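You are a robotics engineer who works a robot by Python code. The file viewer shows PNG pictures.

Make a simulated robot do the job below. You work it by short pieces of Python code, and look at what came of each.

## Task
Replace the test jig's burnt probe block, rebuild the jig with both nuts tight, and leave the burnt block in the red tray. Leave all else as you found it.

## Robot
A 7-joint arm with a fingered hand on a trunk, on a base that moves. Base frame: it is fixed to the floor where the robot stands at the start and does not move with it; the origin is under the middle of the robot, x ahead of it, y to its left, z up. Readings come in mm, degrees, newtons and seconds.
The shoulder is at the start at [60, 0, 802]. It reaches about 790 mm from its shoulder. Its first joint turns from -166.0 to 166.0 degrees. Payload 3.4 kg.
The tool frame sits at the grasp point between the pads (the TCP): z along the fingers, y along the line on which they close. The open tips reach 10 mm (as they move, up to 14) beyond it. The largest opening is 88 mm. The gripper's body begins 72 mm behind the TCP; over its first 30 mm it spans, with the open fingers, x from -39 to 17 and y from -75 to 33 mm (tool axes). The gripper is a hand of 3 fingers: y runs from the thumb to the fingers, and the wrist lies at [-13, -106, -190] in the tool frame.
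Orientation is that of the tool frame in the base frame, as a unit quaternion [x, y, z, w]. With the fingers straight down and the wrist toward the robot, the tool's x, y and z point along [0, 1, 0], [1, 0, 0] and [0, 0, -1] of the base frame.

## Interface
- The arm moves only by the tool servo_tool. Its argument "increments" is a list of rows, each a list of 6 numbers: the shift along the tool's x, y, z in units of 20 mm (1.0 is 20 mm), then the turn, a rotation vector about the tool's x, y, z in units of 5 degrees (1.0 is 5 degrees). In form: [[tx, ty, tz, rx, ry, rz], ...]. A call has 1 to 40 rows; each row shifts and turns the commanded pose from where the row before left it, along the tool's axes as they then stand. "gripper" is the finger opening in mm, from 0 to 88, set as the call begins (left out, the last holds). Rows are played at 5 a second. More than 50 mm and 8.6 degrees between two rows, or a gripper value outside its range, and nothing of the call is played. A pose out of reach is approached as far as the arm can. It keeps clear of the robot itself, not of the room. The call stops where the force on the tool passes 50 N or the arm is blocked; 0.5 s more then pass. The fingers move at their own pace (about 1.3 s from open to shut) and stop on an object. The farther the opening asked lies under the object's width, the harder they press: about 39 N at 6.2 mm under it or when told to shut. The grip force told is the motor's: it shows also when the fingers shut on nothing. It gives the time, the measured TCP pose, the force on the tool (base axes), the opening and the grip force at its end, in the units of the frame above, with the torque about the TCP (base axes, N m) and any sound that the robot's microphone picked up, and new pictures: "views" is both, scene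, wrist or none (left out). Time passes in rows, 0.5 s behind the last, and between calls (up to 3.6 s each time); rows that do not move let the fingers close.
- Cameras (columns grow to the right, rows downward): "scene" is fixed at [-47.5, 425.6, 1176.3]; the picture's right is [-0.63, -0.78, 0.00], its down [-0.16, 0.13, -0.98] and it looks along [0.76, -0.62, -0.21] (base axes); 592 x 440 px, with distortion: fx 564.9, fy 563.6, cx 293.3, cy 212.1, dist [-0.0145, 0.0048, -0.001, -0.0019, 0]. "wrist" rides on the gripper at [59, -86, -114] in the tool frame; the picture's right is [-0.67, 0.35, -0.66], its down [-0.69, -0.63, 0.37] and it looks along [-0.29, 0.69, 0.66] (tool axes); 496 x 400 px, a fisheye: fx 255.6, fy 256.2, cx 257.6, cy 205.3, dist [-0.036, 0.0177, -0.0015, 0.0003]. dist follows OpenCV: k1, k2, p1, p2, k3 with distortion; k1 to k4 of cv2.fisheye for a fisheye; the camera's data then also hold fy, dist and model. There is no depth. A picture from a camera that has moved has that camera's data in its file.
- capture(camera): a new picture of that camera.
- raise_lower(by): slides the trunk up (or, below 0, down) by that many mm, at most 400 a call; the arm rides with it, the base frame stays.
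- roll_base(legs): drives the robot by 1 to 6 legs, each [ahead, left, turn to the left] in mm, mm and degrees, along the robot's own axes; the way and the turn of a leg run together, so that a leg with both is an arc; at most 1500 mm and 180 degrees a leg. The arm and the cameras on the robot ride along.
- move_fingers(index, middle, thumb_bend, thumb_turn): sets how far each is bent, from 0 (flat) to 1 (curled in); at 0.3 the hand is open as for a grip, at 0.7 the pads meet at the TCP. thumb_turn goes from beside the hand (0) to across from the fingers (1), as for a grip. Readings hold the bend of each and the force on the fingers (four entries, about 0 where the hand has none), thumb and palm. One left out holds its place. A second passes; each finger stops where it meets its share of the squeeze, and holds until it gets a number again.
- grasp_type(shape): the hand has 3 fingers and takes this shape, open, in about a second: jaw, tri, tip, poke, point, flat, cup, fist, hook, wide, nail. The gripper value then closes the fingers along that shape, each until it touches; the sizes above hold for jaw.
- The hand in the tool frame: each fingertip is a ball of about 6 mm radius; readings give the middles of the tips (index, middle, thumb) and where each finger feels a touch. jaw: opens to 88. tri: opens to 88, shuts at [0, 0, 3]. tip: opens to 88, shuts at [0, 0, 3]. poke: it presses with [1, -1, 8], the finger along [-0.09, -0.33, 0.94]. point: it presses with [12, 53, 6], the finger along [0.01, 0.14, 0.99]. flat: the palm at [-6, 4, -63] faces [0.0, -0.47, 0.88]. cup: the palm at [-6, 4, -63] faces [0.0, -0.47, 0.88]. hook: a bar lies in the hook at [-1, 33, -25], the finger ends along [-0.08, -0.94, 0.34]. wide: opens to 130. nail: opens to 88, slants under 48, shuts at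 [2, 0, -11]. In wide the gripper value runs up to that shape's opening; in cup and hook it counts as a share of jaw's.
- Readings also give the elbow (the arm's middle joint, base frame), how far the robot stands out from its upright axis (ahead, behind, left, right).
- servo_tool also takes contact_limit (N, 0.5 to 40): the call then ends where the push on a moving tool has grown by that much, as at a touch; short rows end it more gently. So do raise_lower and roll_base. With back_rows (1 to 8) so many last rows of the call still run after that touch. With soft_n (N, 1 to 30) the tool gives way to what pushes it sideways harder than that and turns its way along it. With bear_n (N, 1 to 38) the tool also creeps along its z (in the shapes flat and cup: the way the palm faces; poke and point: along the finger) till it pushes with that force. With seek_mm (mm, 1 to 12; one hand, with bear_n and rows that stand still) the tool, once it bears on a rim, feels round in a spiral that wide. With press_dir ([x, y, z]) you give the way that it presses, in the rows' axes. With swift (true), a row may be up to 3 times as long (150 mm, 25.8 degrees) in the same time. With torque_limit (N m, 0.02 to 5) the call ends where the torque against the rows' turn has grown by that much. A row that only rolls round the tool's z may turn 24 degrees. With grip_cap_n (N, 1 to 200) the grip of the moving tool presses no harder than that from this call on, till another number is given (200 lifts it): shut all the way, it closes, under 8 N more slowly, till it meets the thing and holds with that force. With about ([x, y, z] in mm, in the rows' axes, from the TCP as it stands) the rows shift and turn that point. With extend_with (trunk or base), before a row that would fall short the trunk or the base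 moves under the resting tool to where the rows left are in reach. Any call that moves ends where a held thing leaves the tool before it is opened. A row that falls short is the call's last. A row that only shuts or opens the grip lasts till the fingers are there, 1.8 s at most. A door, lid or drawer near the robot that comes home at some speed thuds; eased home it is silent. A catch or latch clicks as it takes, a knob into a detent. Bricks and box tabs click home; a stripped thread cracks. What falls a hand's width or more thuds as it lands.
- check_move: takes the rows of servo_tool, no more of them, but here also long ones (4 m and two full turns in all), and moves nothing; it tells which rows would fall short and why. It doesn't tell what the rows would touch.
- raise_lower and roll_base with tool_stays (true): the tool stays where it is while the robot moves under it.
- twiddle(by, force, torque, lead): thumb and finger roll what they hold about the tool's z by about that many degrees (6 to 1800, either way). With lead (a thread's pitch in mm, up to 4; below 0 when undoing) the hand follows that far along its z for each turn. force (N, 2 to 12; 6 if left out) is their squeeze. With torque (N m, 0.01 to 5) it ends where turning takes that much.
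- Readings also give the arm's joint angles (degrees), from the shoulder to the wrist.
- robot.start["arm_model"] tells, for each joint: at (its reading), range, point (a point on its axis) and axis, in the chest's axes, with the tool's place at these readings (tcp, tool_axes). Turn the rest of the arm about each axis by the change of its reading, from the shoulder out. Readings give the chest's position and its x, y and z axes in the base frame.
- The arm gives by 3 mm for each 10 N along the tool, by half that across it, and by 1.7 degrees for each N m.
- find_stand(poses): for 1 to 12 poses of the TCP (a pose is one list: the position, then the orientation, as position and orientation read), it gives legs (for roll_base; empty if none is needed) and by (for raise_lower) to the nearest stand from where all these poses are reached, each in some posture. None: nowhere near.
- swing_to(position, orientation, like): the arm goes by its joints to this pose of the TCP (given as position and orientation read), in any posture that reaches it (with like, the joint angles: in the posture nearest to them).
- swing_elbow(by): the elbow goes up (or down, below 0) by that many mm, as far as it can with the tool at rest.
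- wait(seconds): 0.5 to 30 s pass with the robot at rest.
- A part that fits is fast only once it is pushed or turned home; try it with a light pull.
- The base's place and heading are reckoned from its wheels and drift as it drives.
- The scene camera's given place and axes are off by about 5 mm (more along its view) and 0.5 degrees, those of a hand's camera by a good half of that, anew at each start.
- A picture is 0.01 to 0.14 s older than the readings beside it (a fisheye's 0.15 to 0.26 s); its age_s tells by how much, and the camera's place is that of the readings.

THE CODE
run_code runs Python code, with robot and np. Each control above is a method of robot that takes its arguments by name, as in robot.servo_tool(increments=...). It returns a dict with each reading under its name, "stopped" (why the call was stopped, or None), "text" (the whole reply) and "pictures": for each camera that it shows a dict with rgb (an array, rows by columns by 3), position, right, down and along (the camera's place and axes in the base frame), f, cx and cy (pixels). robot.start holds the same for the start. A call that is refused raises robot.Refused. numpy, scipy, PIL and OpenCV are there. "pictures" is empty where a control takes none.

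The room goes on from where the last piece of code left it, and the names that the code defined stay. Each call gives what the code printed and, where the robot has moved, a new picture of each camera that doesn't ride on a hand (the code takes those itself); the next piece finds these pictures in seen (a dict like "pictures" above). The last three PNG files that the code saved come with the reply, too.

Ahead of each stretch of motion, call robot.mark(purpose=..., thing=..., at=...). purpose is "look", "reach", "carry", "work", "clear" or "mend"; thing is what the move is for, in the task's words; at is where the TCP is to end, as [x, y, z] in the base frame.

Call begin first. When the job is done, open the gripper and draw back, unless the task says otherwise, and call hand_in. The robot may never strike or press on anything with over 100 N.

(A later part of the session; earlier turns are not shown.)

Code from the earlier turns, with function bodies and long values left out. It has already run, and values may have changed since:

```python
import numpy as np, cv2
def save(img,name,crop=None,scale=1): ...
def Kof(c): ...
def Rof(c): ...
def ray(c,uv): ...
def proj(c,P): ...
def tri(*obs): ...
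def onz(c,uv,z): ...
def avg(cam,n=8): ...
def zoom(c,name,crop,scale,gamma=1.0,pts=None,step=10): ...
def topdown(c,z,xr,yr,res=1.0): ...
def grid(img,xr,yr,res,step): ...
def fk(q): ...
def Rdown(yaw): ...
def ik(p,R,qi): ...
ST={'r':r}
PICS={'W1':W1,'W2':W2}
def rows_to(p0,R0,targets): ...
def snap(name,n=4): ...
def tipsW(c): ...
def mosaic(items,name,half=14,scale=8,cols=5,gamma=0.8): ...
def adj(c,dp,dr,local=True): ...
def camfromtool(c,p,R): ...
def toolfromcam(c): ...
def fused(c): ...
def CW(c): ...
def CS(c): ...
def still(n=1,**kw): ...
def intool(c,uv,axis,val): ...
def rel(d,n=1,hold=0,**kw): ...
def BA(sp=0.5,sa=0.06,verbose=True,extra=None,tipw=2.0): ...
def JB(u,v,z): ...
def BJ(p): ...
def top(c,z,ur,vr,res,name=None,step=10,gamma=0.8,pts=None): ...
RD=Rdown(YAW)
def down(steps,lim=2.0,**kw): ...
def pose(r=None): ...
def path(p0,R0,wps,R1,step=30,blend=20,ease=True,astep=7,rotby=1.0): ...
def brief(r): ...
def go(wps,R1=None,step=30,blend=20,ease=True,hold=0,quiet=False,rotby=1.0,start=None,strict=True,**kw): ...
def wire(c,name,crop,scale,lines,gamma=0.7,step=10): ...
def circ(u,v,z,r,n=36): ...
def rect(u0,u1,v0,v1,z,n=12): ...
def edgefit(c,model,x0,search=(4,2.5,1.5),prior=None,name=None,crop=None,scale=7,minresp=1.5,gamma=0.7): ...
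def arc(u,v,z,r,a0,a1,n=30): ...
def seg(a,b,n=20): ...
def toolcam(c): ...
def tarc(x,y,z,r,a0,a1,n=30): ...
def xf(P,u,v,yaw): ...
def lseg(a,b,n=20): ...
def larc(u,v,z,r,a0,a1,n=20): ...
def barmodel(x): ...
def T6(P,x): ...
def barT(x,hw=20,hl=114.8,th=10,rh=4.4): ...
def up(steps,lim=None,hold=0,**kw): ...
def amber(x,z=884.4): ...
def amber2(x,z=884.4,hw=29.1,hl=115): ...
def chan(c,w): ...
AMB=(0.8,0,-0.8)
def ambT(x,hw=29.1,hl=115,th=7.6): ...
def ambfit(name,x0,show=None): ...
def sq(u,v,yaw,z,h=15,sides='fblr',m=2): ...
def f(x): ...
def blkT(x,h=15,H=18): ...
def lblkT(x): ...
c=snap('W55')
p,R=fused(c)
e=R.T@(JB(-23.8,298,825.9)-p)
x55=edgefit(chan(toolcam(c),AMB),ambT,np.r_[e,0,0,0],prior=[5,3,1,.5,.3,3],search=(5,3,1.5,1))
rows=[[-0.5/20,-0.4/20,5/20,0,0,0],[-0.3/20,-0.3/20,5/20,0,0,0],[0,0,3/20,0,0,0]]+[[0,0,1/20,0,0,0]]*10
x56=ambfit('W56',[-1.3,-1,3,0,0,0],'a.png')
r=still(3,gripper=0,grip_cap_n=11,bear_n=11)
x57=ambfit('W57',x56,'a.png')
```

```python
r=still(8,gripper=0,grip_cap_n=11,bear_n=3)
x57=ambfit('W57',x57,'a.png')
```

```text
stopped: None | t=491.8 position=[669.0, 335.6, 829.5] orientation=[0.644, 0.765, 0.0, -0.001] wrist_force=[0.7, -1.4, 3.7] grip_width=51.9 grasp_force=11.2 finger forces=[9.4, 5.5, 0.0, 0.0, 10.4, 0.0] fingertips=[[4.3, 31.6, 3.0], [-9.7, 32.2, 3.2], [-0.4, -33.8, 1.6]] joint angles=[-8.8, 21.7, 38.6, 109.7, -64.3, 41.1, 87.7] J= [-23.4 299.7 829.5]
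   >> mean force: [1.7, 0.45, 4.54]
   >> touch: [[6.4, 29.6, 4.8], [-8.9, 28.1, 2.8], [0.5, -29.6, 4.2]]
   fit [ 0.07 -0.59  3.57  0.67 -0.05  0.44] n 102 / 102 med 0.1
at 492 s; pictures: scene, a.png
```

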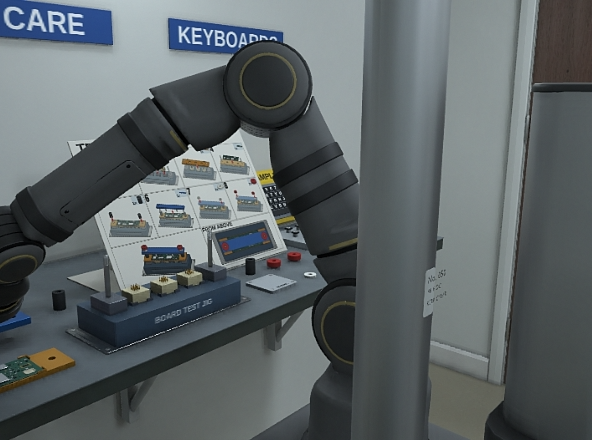

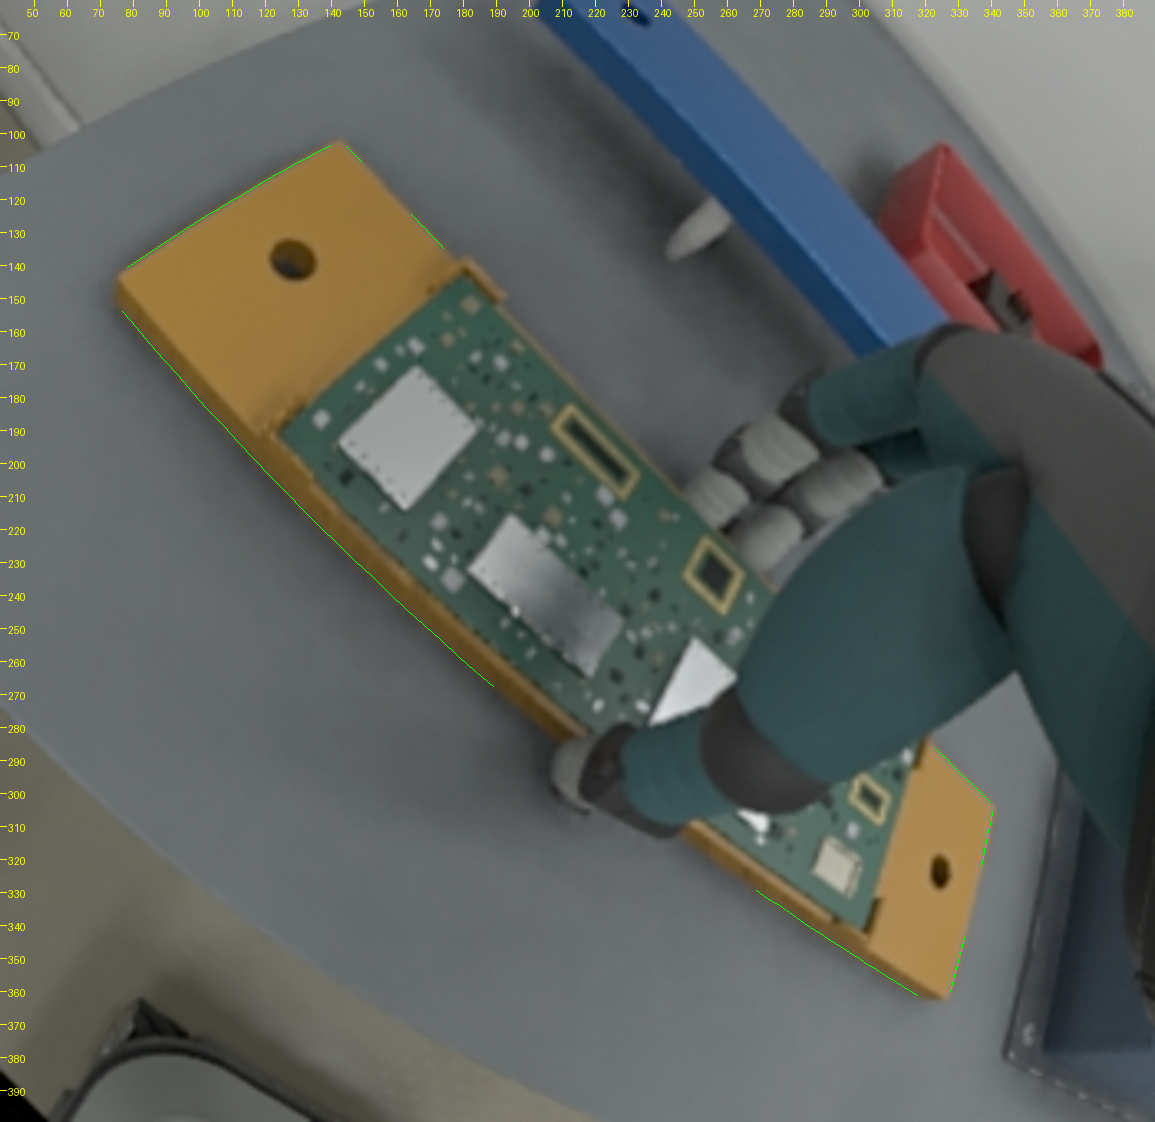

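```python
robot.mark(purpose='carry',thing='amber plate with its board',at=JB(0,0,888).tolist())
r=up([1.5,2,3,3],hold=3)
x58=ambfit('W58',x57)
r=still(8)
x59=ambfit('W59',x58,'a.png')
S7=avg('scene'); zoom(S7,'c.png',(0,320,110,410),10,0.7)
```

```text
stopped: None | t=493.3 position=[667.3, 336.1, 836.9] orientation=[0.643, 0.766, -0.003, -0.003] wrist_force=[0.5, 0.3, -1.3] grip_width=44.5 grasp_force=11.3 finger forces=[6.1, 4.0, 0.0, 0.1, 11.1, 0.1] fingertips=[[5.1, 27.4, 3.1], [-9.7, 28.1, 3.0], [0.5, -31.6, 3.6]] joint angles=[-8.3, 20.9, 39.3, 109.2, -62.2, 41.9, 85.7] J= [-25.  300.4 836.9]
   >> mean force: [0.01, -0.27, -1.44]
   >> touch: [[5.2, 24.3, 4.0], [-9.9, 23.5, 3.6], [-4.7, -32.4, 9.0]]
   fit [ 0.81  0.69  6.89 -5.72 -1.32  0.41] n 59 / 102 med 0.1
stopped: None | t=495.0 position=[667.3, 336.1, 836.8] orientation=[0.643, 0.766, -0.003, -0.003] wrist_force=[-0.5, 0.1, -0.9] grip_width=44.5 grasp_force=10.9 finger forces=[6.0, 4.0, 0.1, 0.0, 11.1, 0.0] fingertips=[[5.1, 27.4, 3.1], [-9.7, 28.1, 3.0], [0.5, -31.6, 3.6]] joint angles=[-8.3, 20.9, 39.3, 109.2, -62.2, 41.8, 85.7] J= [-25.  300.4 836.8]
   >> mean force: [0.03, -0.19, -1.38]
   >> touch: [[4.6, 24.5, 4.5], [-9.9, 24.0, 4.2], [-4.2, -33.2, 9.8]]
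   fit [ 0.43  0.5   6.61 -5.65 -0.9  -0.  ] n 62 / 102 med 0.09
at 495 s; pictures: scene, a.png, c.png
```

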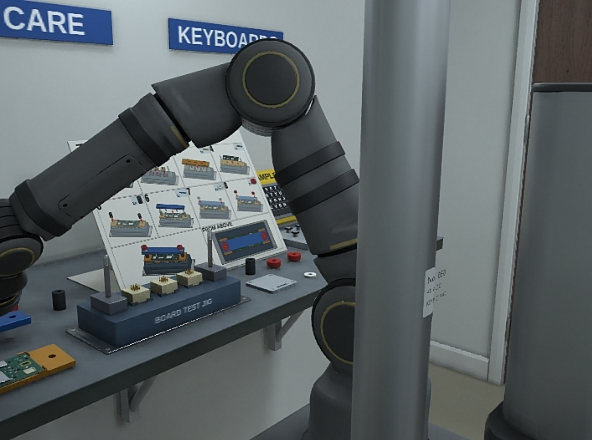

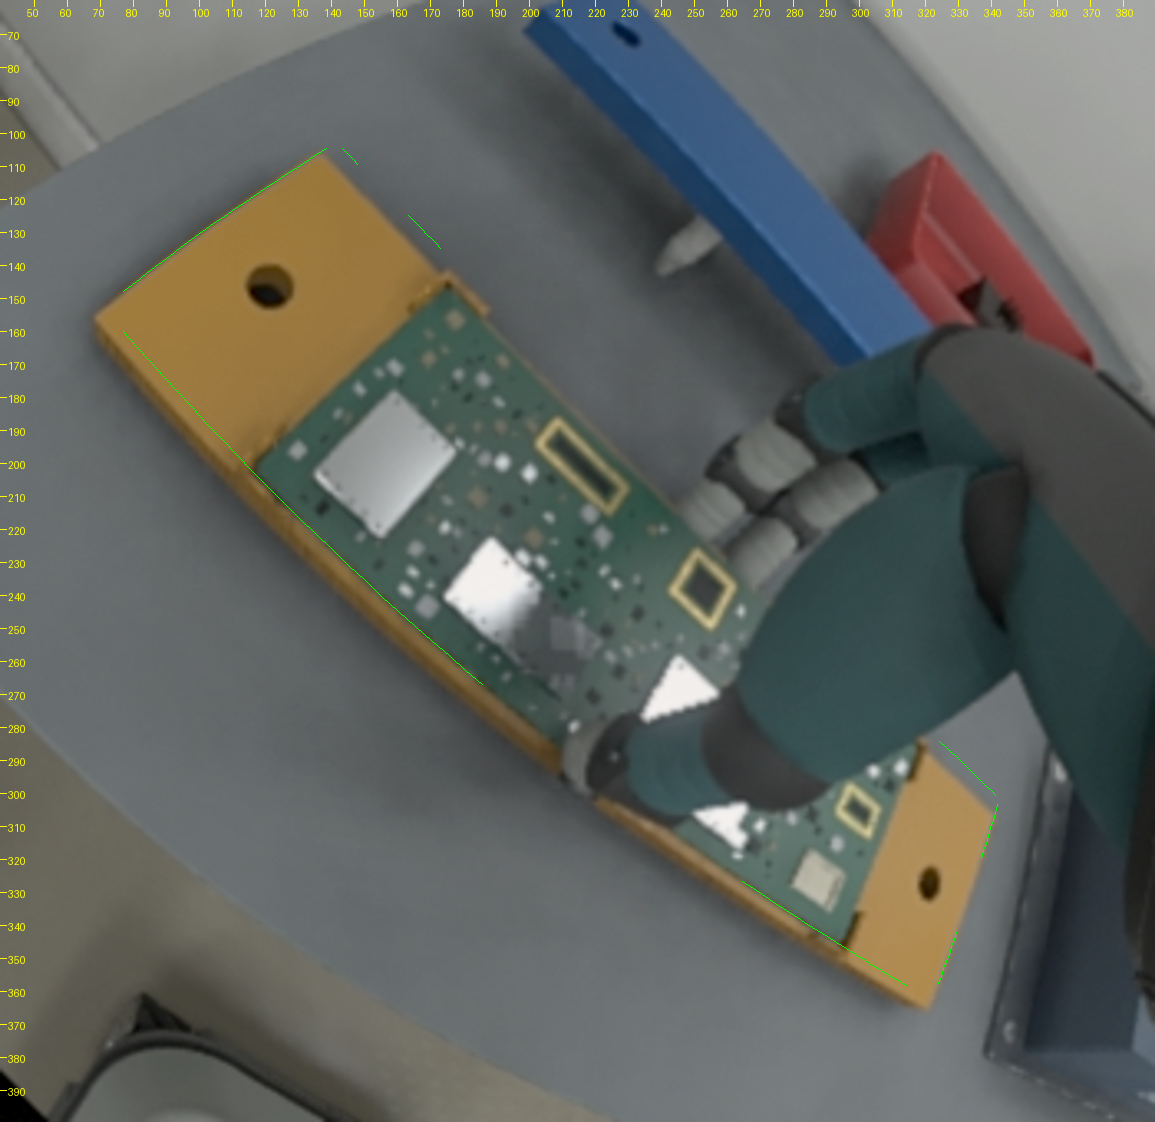

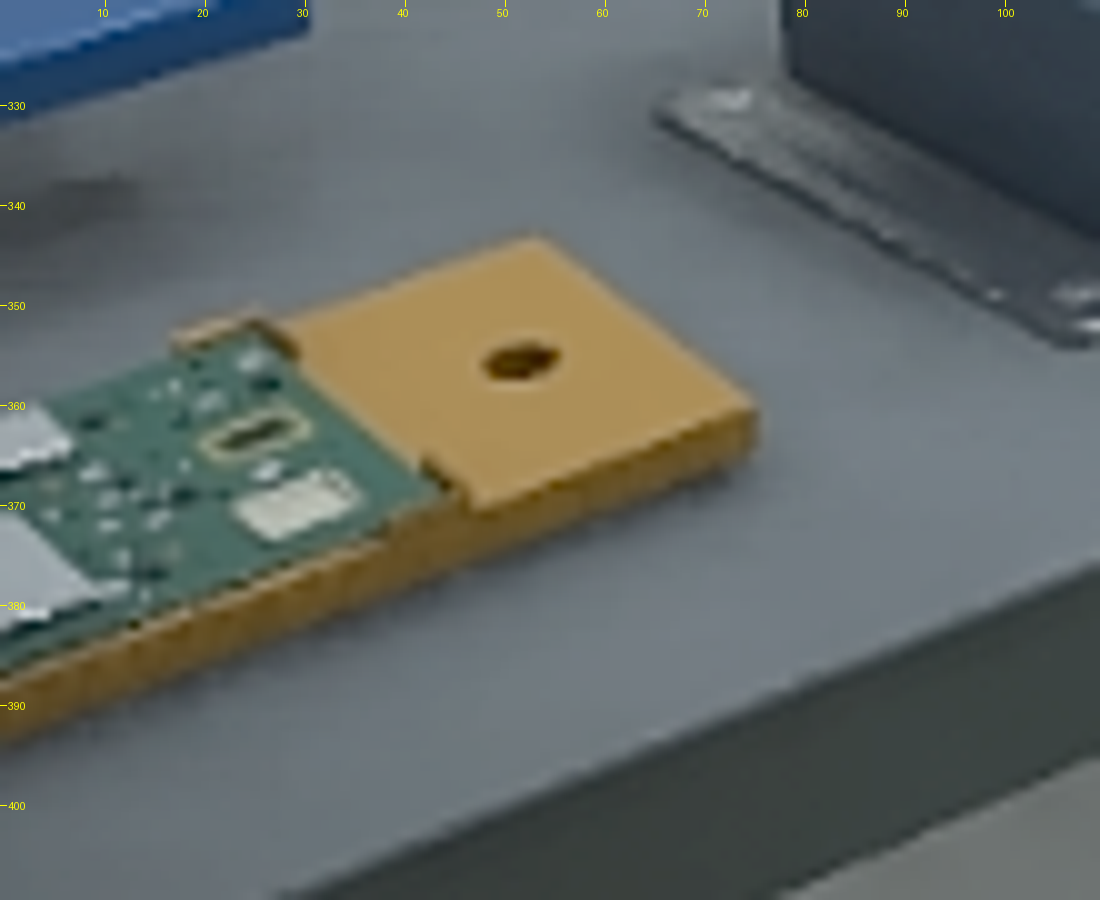

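```python
robot.mark(purpose='mend',thing='amber plate with its board',at=JB(-25,300,831).tolist())
r=down([1]*8,3)
r=still(2,gripper=72)
r=up([4,6,6],hold=2)
c=snap('W60'); p,R=fused(c); e=R.T@(JB(-27,298,825.9)-p)
x60=edgefit(chan(toolcam(c),AMB),ambT,np.r_[e,0,0,0],prior=[5,5,1,.5,.3,3],search=(6,4,3,1.5,1)); wire(toolcam(c),'a.png',(40,60,390,400),3.3,ambT(x60))
print(BJ(p+R@x60[:3]))
r=robot.grasp_type(shape='nail'); ST['r']=r
r=still(1,gripper=62)
c=snap('W61'); zoom(c,'b.png',(170,160,330,340),6,0.7)
S7=avg('scene'); zoom(S7,'c.png',(0,320,110,410),10,0.7)
```

```text
stopped: stopped in row 5: the force on the tool changed by as much as was asked; the commanded pose now lies on the row's line, as far along as the tool got | t=496.6 position=[669.4, 335.2, 835.3] orientation=[0.643, 0.766, -0.004, -0.003] wrist_force=[-0.3, 0.4, 1.1] grip_width=44.6 grasp_force=10.6 finger forces=[6.1, 3.8, 0.1, 0.0, 11.7, 0.0] fingertips=[[5.1, 27.4, 3.1], [-9.7, 28.1, 3.0], [0.5, -31.6, 3.6]] joint angles=[-8.4, 21.3, 39.2, 108.9, -62.3, 41.8, 85.7] J= [-23.  299.2 835.3]
   >> touch: [[5.2, 24.3, 4.4], [-9.8, 24.1, 4.4], [-3.9, -33.2, 8.7]]
stopped: None | t=498.2 position=[668.3, 335.9, 835.4] orientation=[0.643, 0.766, -0.003, -0.003] wrist_force=[-0.3, -0.2, -0.5] grip_width=71.5 grasp_force=0.0 finger forces=[0.0, 0.0, 0.1, 0.1, 0.1, 0.0] fingertips=[[4.3, 40.6, 4.0], [-10.2, 42.7, 4.1], [-0.5, -43.3, 1.3]] joint angles=[-8.4, 21.0, 39.1, 109.3, -62.4, 41.7, 85.9] J= [-24.  300.1 835.4]
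   >> mean force: [0.17, 0.21, 0.48]
stopped: None | t=499.3 position=[670.3, 336.0, 851.6] orientation=[0.643, 0.766, -0.002, -0.002] wrist_force=[0.6, 0.5, 1.2] grip_width=71.4 grasp_force=0.1 finger forces=[0.1, 0.0, 0.0, 0.0, 0.0, 0.0] fingertips=[[4.3, 40.6, 4.0], [-10.2, 42.7, 4.1], [-0.5, -43.3, 1.3]] joint angles=[-7.1, 19.2, 40.3, 108.2, -58.9, 42.7, 82.1] J= [-22.  299.8 851.6]
   >> mean force: [-0.06, -0.3, 0.16]
   fit [ 8.00e-01 -5.61e+00  2.48e+01  2.40e-01  1.00e-02  7.00e-02] n 102 / 102 med 0.1
[-28.  299.3 827. ]
stopped: None | t=501.4 position=[670.2, 336.1, 851.4] orientation=[0.642, 0.766, -0.003, -0.002] wrist_force=[0.4, 0.0, 0.5] grip_width=63.8 grasp_force=0.1 finger forces=[0.1, 0.0, 0.0, 0.1, 0.0, 0.0] fingertips=[[0.0, 27.7, -2.0], [-7.9, -2.5, -41.8], [-0.6, -29.9, -0.7]] joint angles=[-7.1, 19.2, 40.3, 108.2, -58.9, 42.7, 82.1] J= [-22.1 299.9 851.4]
   >> mean force: [-0.06, 0.14, -0.34]
at 501 s; pictures: scene, a.png, b.png, c.png
```

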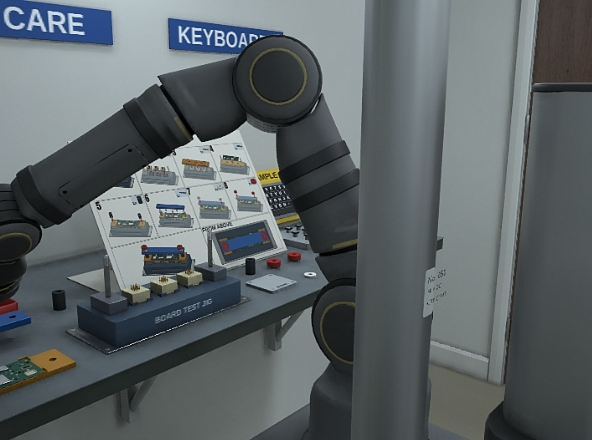

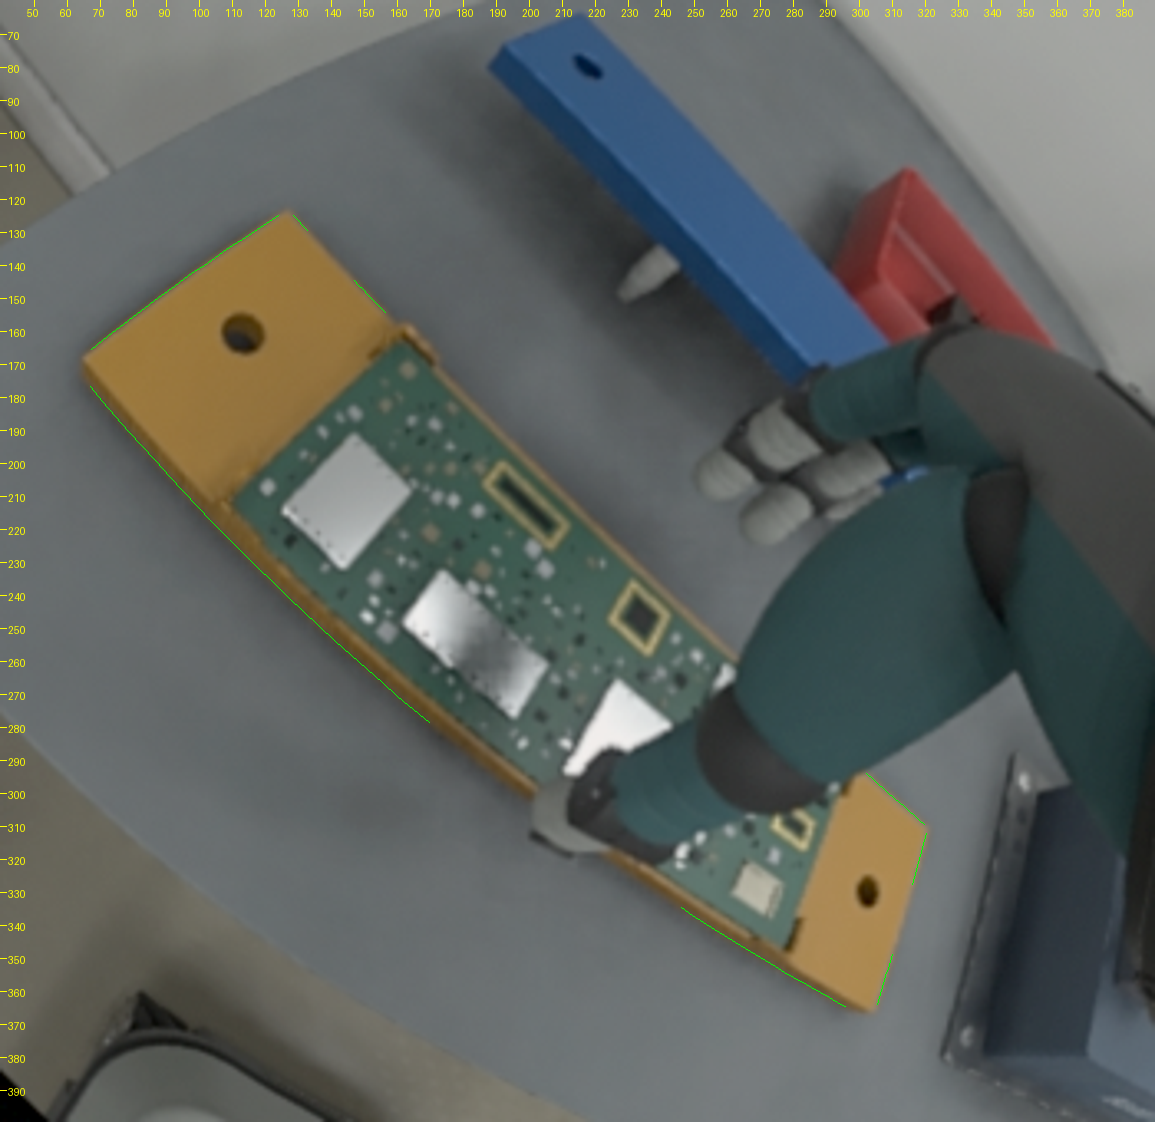

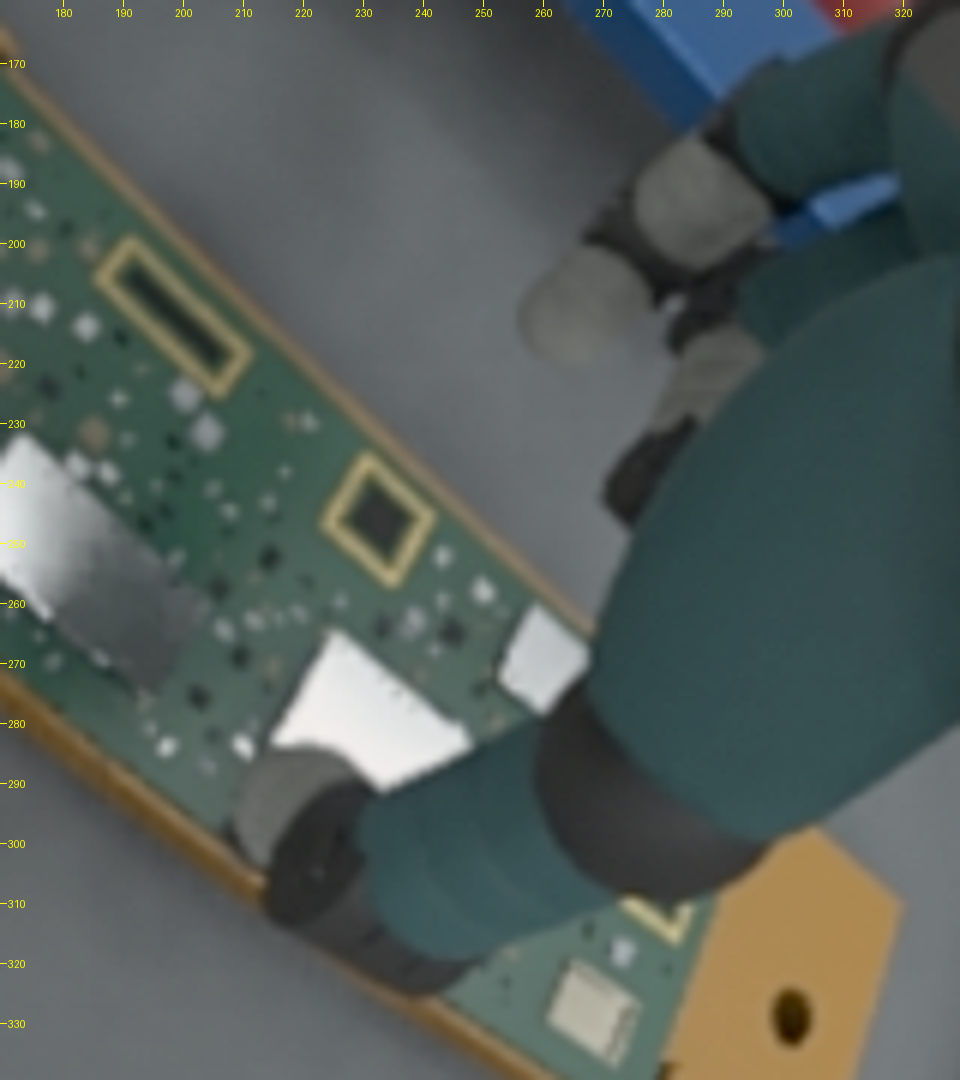

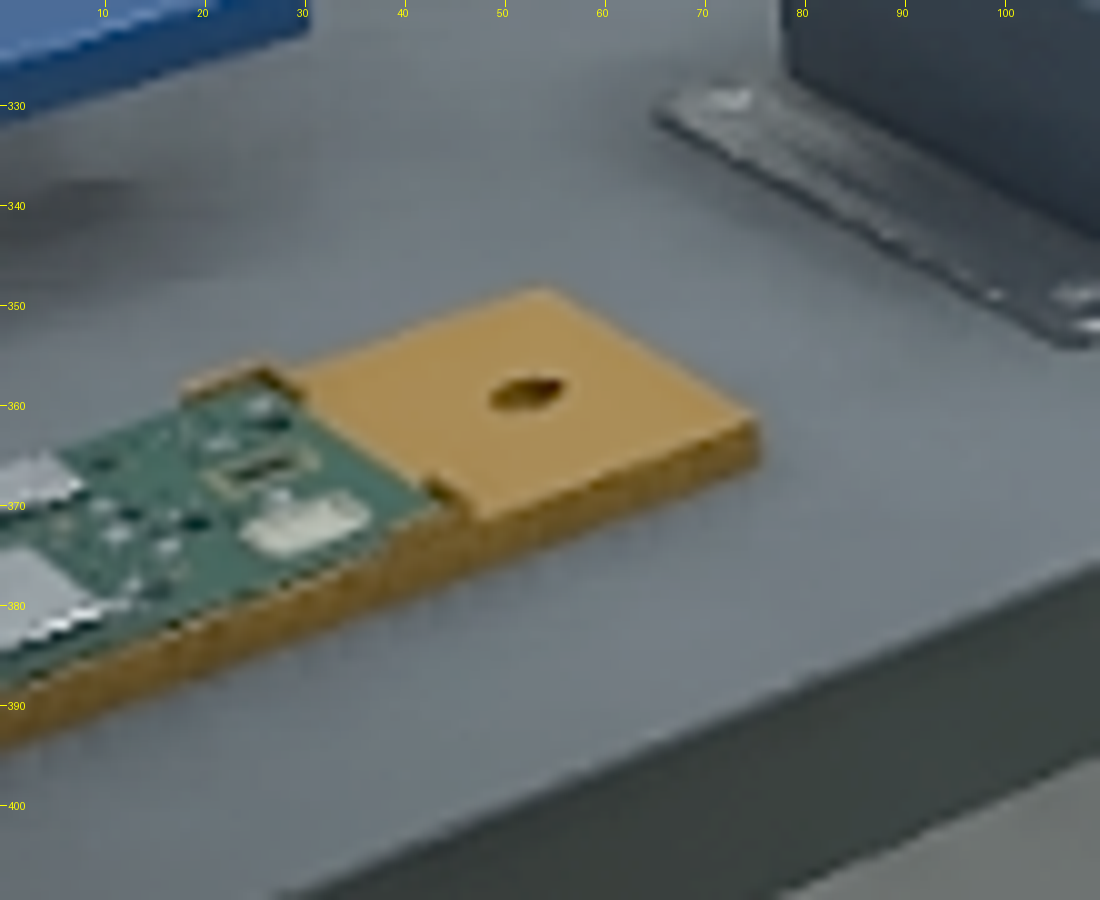

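```python
cc=CW(PICS['W60'])
top(cc,819.8,(-150,30),(150,460),0.27,'a.png',10)
xe=edgefit(cc,lambda x:[seg((x[0]-x[1],250,819.8),(x[0]+x[1],370,819.8),40)],[-110,0],search=(4,2,1),minresp=1)
```

```text
fit [-1.1081e+02  9.0000e-02] n 40 / 40 med 0.11
at 501 s; pictures: a.png
```

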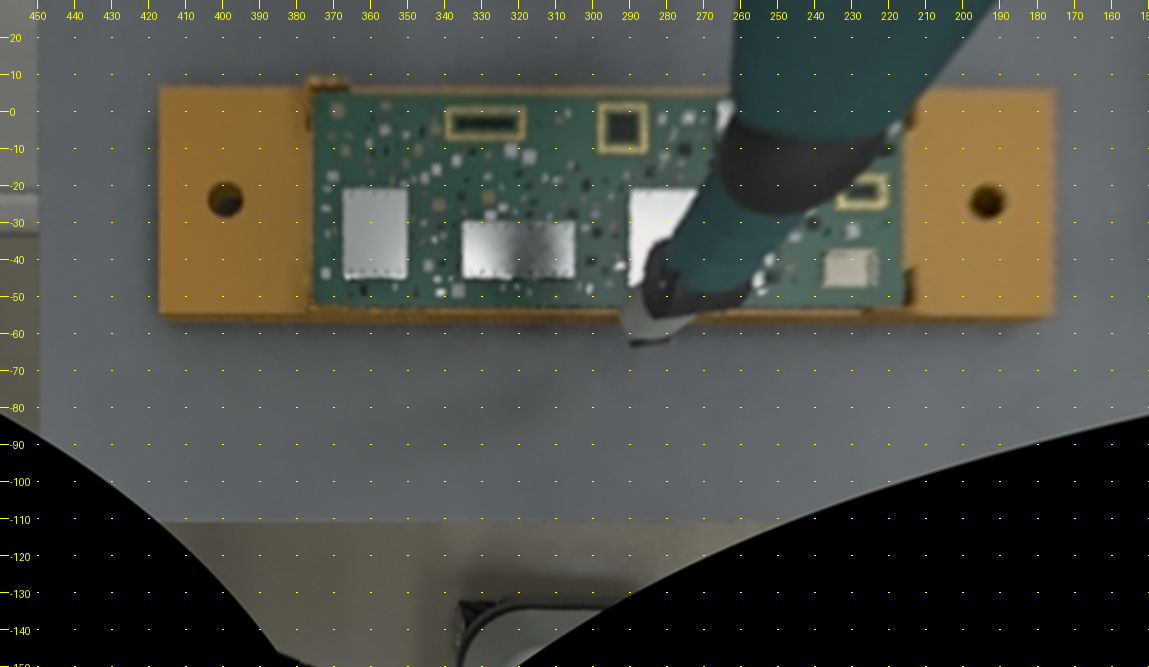

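```python
robot.mark(purpose='mend',thing='amber plate with its board',at=JB(-88,300,830).tolist())
r=robot.grasp_type(shape='jaw'); ST['r']=r
rows=[[1.0/20,-2.5/20,5/20,0,0,0],[0.8/20,-2/20,5/20,0,0,0],[0,0,5/20,0,0,0],[0,0,3/20,0,0,0]]+[[0,0,1/20,0,0,0]]*8
r=robot.servo_tool(increments=rows,contact_limit=2,gripper=66); ST['r']=r; brief(r)
assert r['stopped'] and r['position'][2]<832
r=still(3,gripper=0,grip_cap_n=4,bear_n=1)
x62=ambfit('W62',[-0.5,-1,4,0,0,0],'a.png'); p,R=pose(); print(BJ(p+R@x62[:3]))
```

```text
stopped: stopped in row 10: the force on the tool changed by as much as was asked; the commanded pose now lies on the row's line, as far along as the tool got | t=505.0 position=[663.3, 337.5, 830.4] orientation=[0.643, 0.766, -0.001, -0.001] wrist_force=[-0.6, 0.7, 0.1] grip_width=63.5 grasp_force=0.1 finger forces=[0.0, 0.0, 0.1, 0.1, 0.0, 0.0] fingertips=[[4.7, 39.0, 3.7], [-9.5, 39.2, 2.4], [0.8, -39.6, 2.4]] joint angles=[-9.6, 21.0, 38.3, 110.2, -63.4, 41.3, 87.7] J= [-28.6 302.5 830.4]
stopped: None | t=506.3 position=[662.1, 336.9, 830.5] orientation=[0.643, 0.766, -0.001, -0.001] wrist_force=[-0.6, -0.6, 1.6] grip_width=53.6 grasp_force=4.1 finger forces=[2.5, 1.9, 0.0, 0.0, 4.1, 0.0] fingertips=[[5.0, 33.7, 3.5], [-8.6, 34.4, 3.1], [0.8, -32.5, 1.8]] joint angles=[-9.7, 20.9, 38.4, 110.3, -63.3, 41.3, 87.8] J= [-29.9 302.1 830.5]
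   >> mean force: [-0.43, -0.57, 1.11]
   >> touch: [[4.9, 29.9, 3.0], [-8.3, 32.0, 5.7], [-0.1, -28.3, 3.7]]
   fit [-1.75  1.25  4.22  0.37  0.05  0.05] n 102 / 102 med 0.11
[-28.1 299.3 826.6]
at 506 s; pictures: scene, a.png
```

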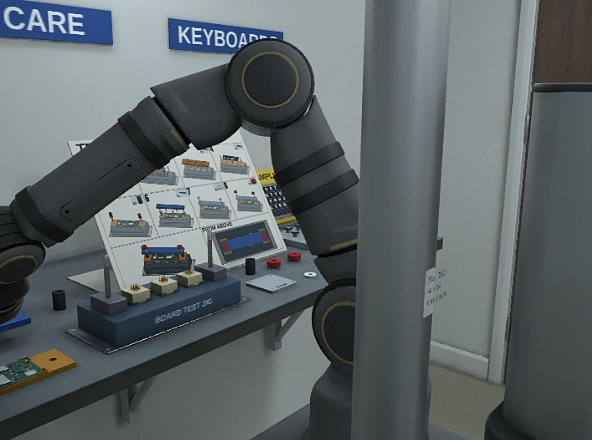

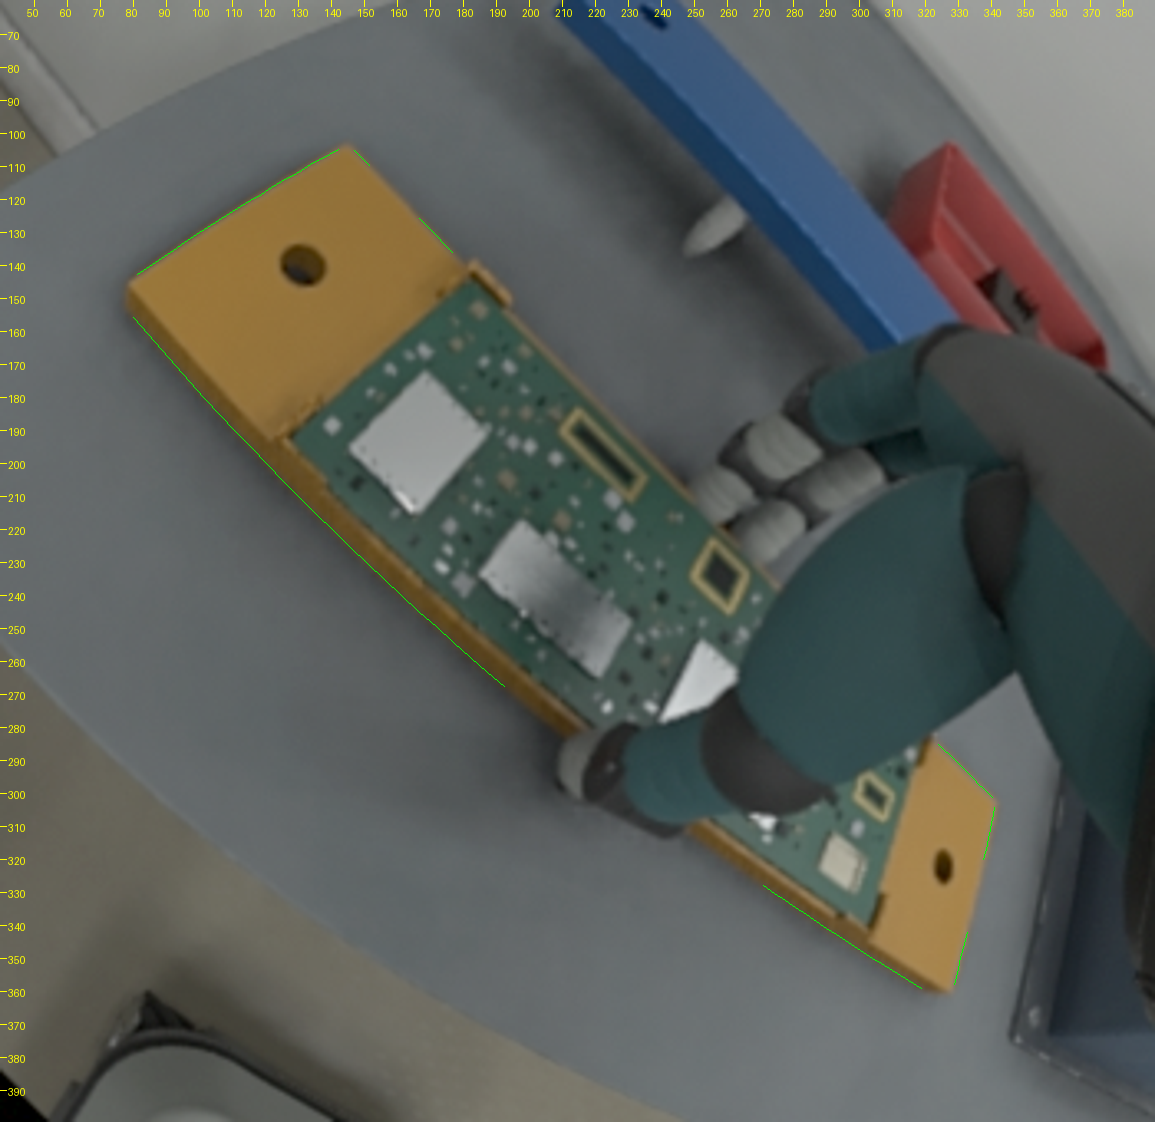

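```python
rows=[[0,-s/20,0,0,0,0] for s in [2,4,5,6,6,6,6,6,6,5,4,3,2]]+[[0.]*6]*2
r=robot.servo_tool(increments=rows,bear_n=1.5); ST['r']=r; brief(r)
x63=ambfit('W63',x62,'a.png'); p,R=pose(); print(BJ(p+R@x63[:3]))
S7=avg('scene'); zoom(S7,'c.png',(0,330,130,440),9,0.7)
```

```text
stopped: None | t=509.5 position=[602.9, 325.5, 830.4] orientation=[0.643, 0.766, -0.001, -0.001] wrist_force=[1.2, 0.0, 1.9] grip_width=53.6 grasp_force=4.2 finger forces=[3.1, 2.5, 0.0, 0.1, 3.8, 0.0] fingertips=[[4.4, 35.0, 2.4], [-8.9, 36.1, 3.2], [0.0, -31.6, 1.7]] joint angles=[-11.9, 11.8, 40.9, 121.0, -60.5, 40.8, 94.3] J= [-90.2 301.2 830.4]
   >> mean force: [1.48, -0.22, 1.07]
   >> touch: [[5.3, 31.0, 2.6], [-9.2, 31.7, 4.8], [0.3, -27.1, 3.1]]
   fit [-1.57  1.77  4.29 -0.3  -0.05  0.13] n 102 / 102 med 0.09
[-87.8 298.7 827. ]
at 510 s; pictures: scene, a.png, c.png
```

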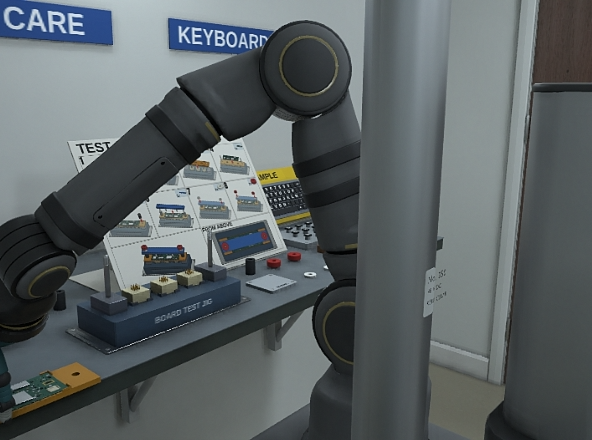

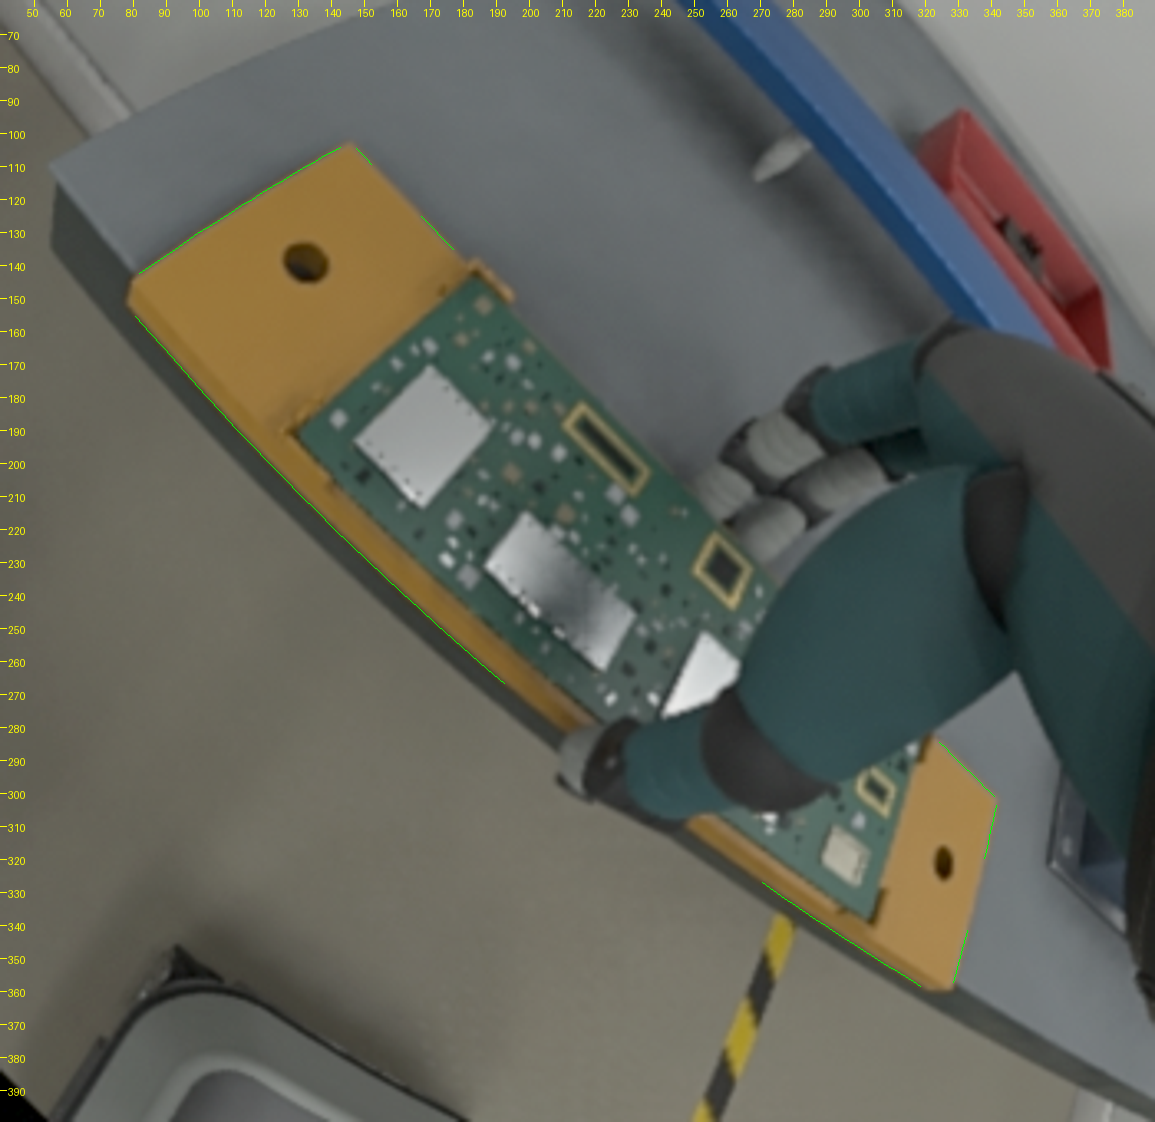

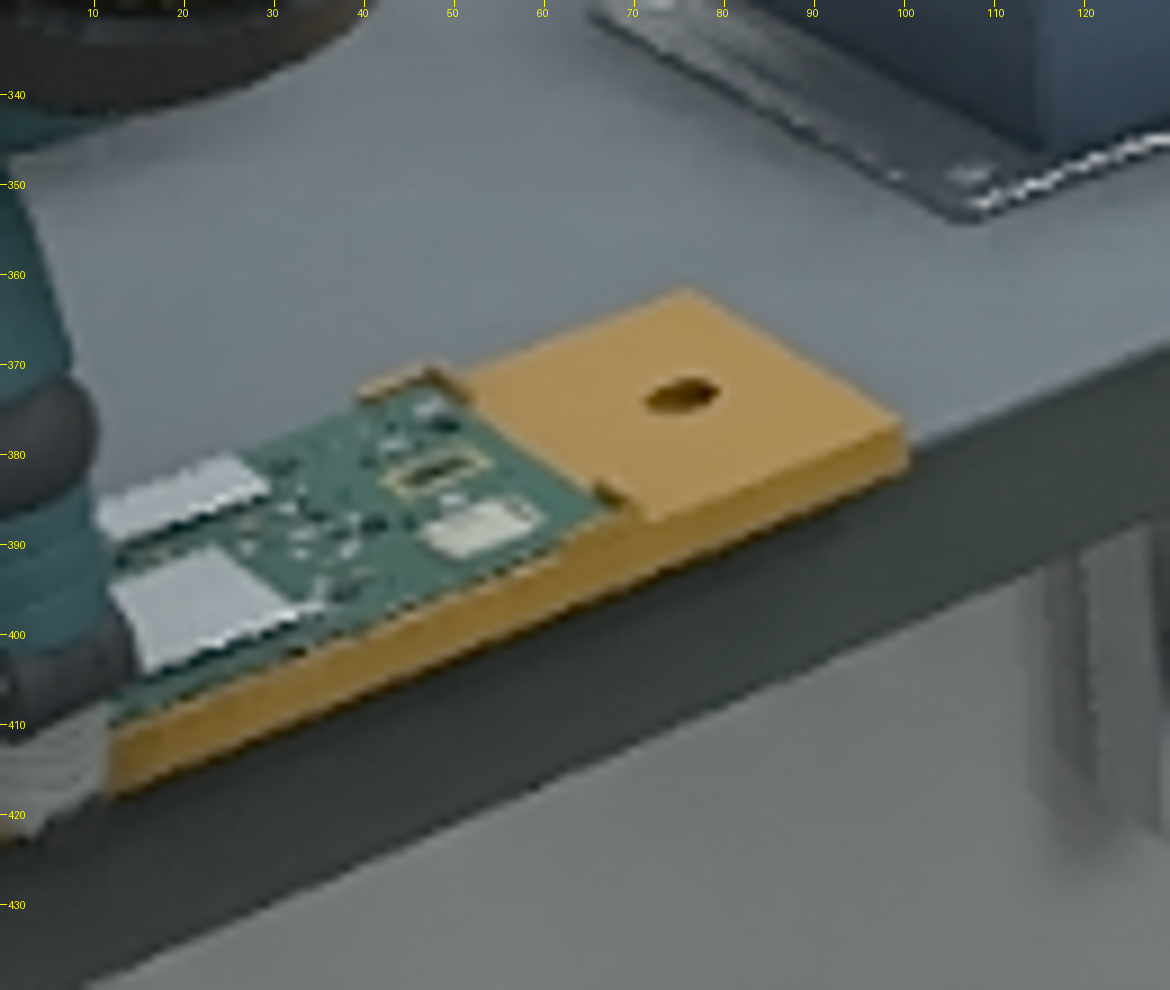

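```python
still(1,gripper=62)
rows=[[-0.4/20,1.2/20,-0.5/20,-2.5/5,0,0],[-0.4/20,1.0/20,0,-2.5/5,0,0]]
r=robot.servo_tool(increments=rows,about=[0,36,10]); ST['r']=r; brief(r)
r=still(4,bear_n=2.5)
r=still(5,gripper=0,grip_cap_n=12,bear_n=2.5)
x64=ambfit('W64',[-0.7,-0.5,1.0,5,0,0],'a.png'); p,R=pose(); print(BJ(p+R@x64[:3]))
S7=avg('scene'); zoom(S7,'c.png',(0,330,130,440),9,0.7)
```

```text
stopped: None | t=510.6 position=[602.5, 325.6, 830.2] orientation=[0.643, 0.766, -0.001, -0.001] wrist_force=[-0.4, 0.5, 1.2] grip_width=60.5 grasp_force=0.0 finger forces=[0.0, 0.5, 0.1, 0.1, 0.0, 0.0] fingertips=[[5.1, 37.6, 3.4], [-10.7, 40.3, 3.4], [0.2, -36.1, 1.8]] joint angles=[-12.0, 11.8, 40.9, 121.0, -60.6, 40.7, 94.4] J= [-90.6 301.4 830.2]
   >> mean force: [0.65, -0.32, 1.07]
   >> touch: [-, [-6.4, 40.8, 10.6], -]
stopped: None | t=511.4 position=[604.4, 325.9, 828.1] orientation=[0.642, 0.766, 0.03, 0.025] wrist_force=[0.5, -0.1, -0.1] grip_width=60.8 grasp_force=0.1 finger forces=[0.0, 0.1, 0.0, 0.0, 0.0, 0.1] fingertips=[[5.1, 36.7, 3.5], [-9.1, 37.1, 2.9], [0.4, -37.2, 1.5]] joint angles=[-14.8, 11.2, 39.5, 124.1, -70.0, 40.9, 104.6] J= [-88.7 301.4 828.1]
stopped: None | t=512.5 position=[605.3, 324.6, 826.8] orientation=[0.642, 0.766, 0.031, 0.026] wrist_force=[0.1, 0.0, 1.7] grip_width=60.5 grasp_force=0.0 finger forces=[0.1, 2.8, 0.0, 0.0, 0.0, 0.1] fingertips=[[5.1, 36.7, 3.5], [-9.1, 37.1, 2.9], [-0.7, -38.4, 1.9]] joint angles=[-15.0, 11.5, 39.4, 124.2, -70.7, 41.0, 105.2] J= [-88.  299.9 826.8]
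   >> mean force: [-0.01, 0.17, 0.64]
   >> touch: [-, [-8.3, 36.9, 9.2], -]
stopped: None | t=514.1 position=[605.7, 324.2, 827.1] orientation=[0.642, 0.766, 0.032, 0.027] wrist_force=[0.5, -1.1, 4.9] grip_width=53.6 grasp_force=11.9 finger forces=[8.3, 5.6, 0.1, 0.0, 11.1, 0.0] fingertips=[[5.1, 31.2, 4.0], [-10.3, 33.1, 3.1], [0.0, -32.8, 2.5]] joint angles=[-15.0, 11.4, 39.3, 124.2, -70.8, 41.0, 105.3] J= [-87.7 299.5 827.1]
   >> mean force: [1.09, 0.68, 3.18]
   >> touch: [[5.3, 30.6, 4.1], [-8.8, 31.0, 5.5], [0.2, -28.8, 3.0]]
   fit [-0.3   0.55  0.88  4.82 -0.    0.22] n 102 / 102 med 0.1
[-86.4 298.7 826.3]
at 514 s; pictures: scene, a.png, c.png
```

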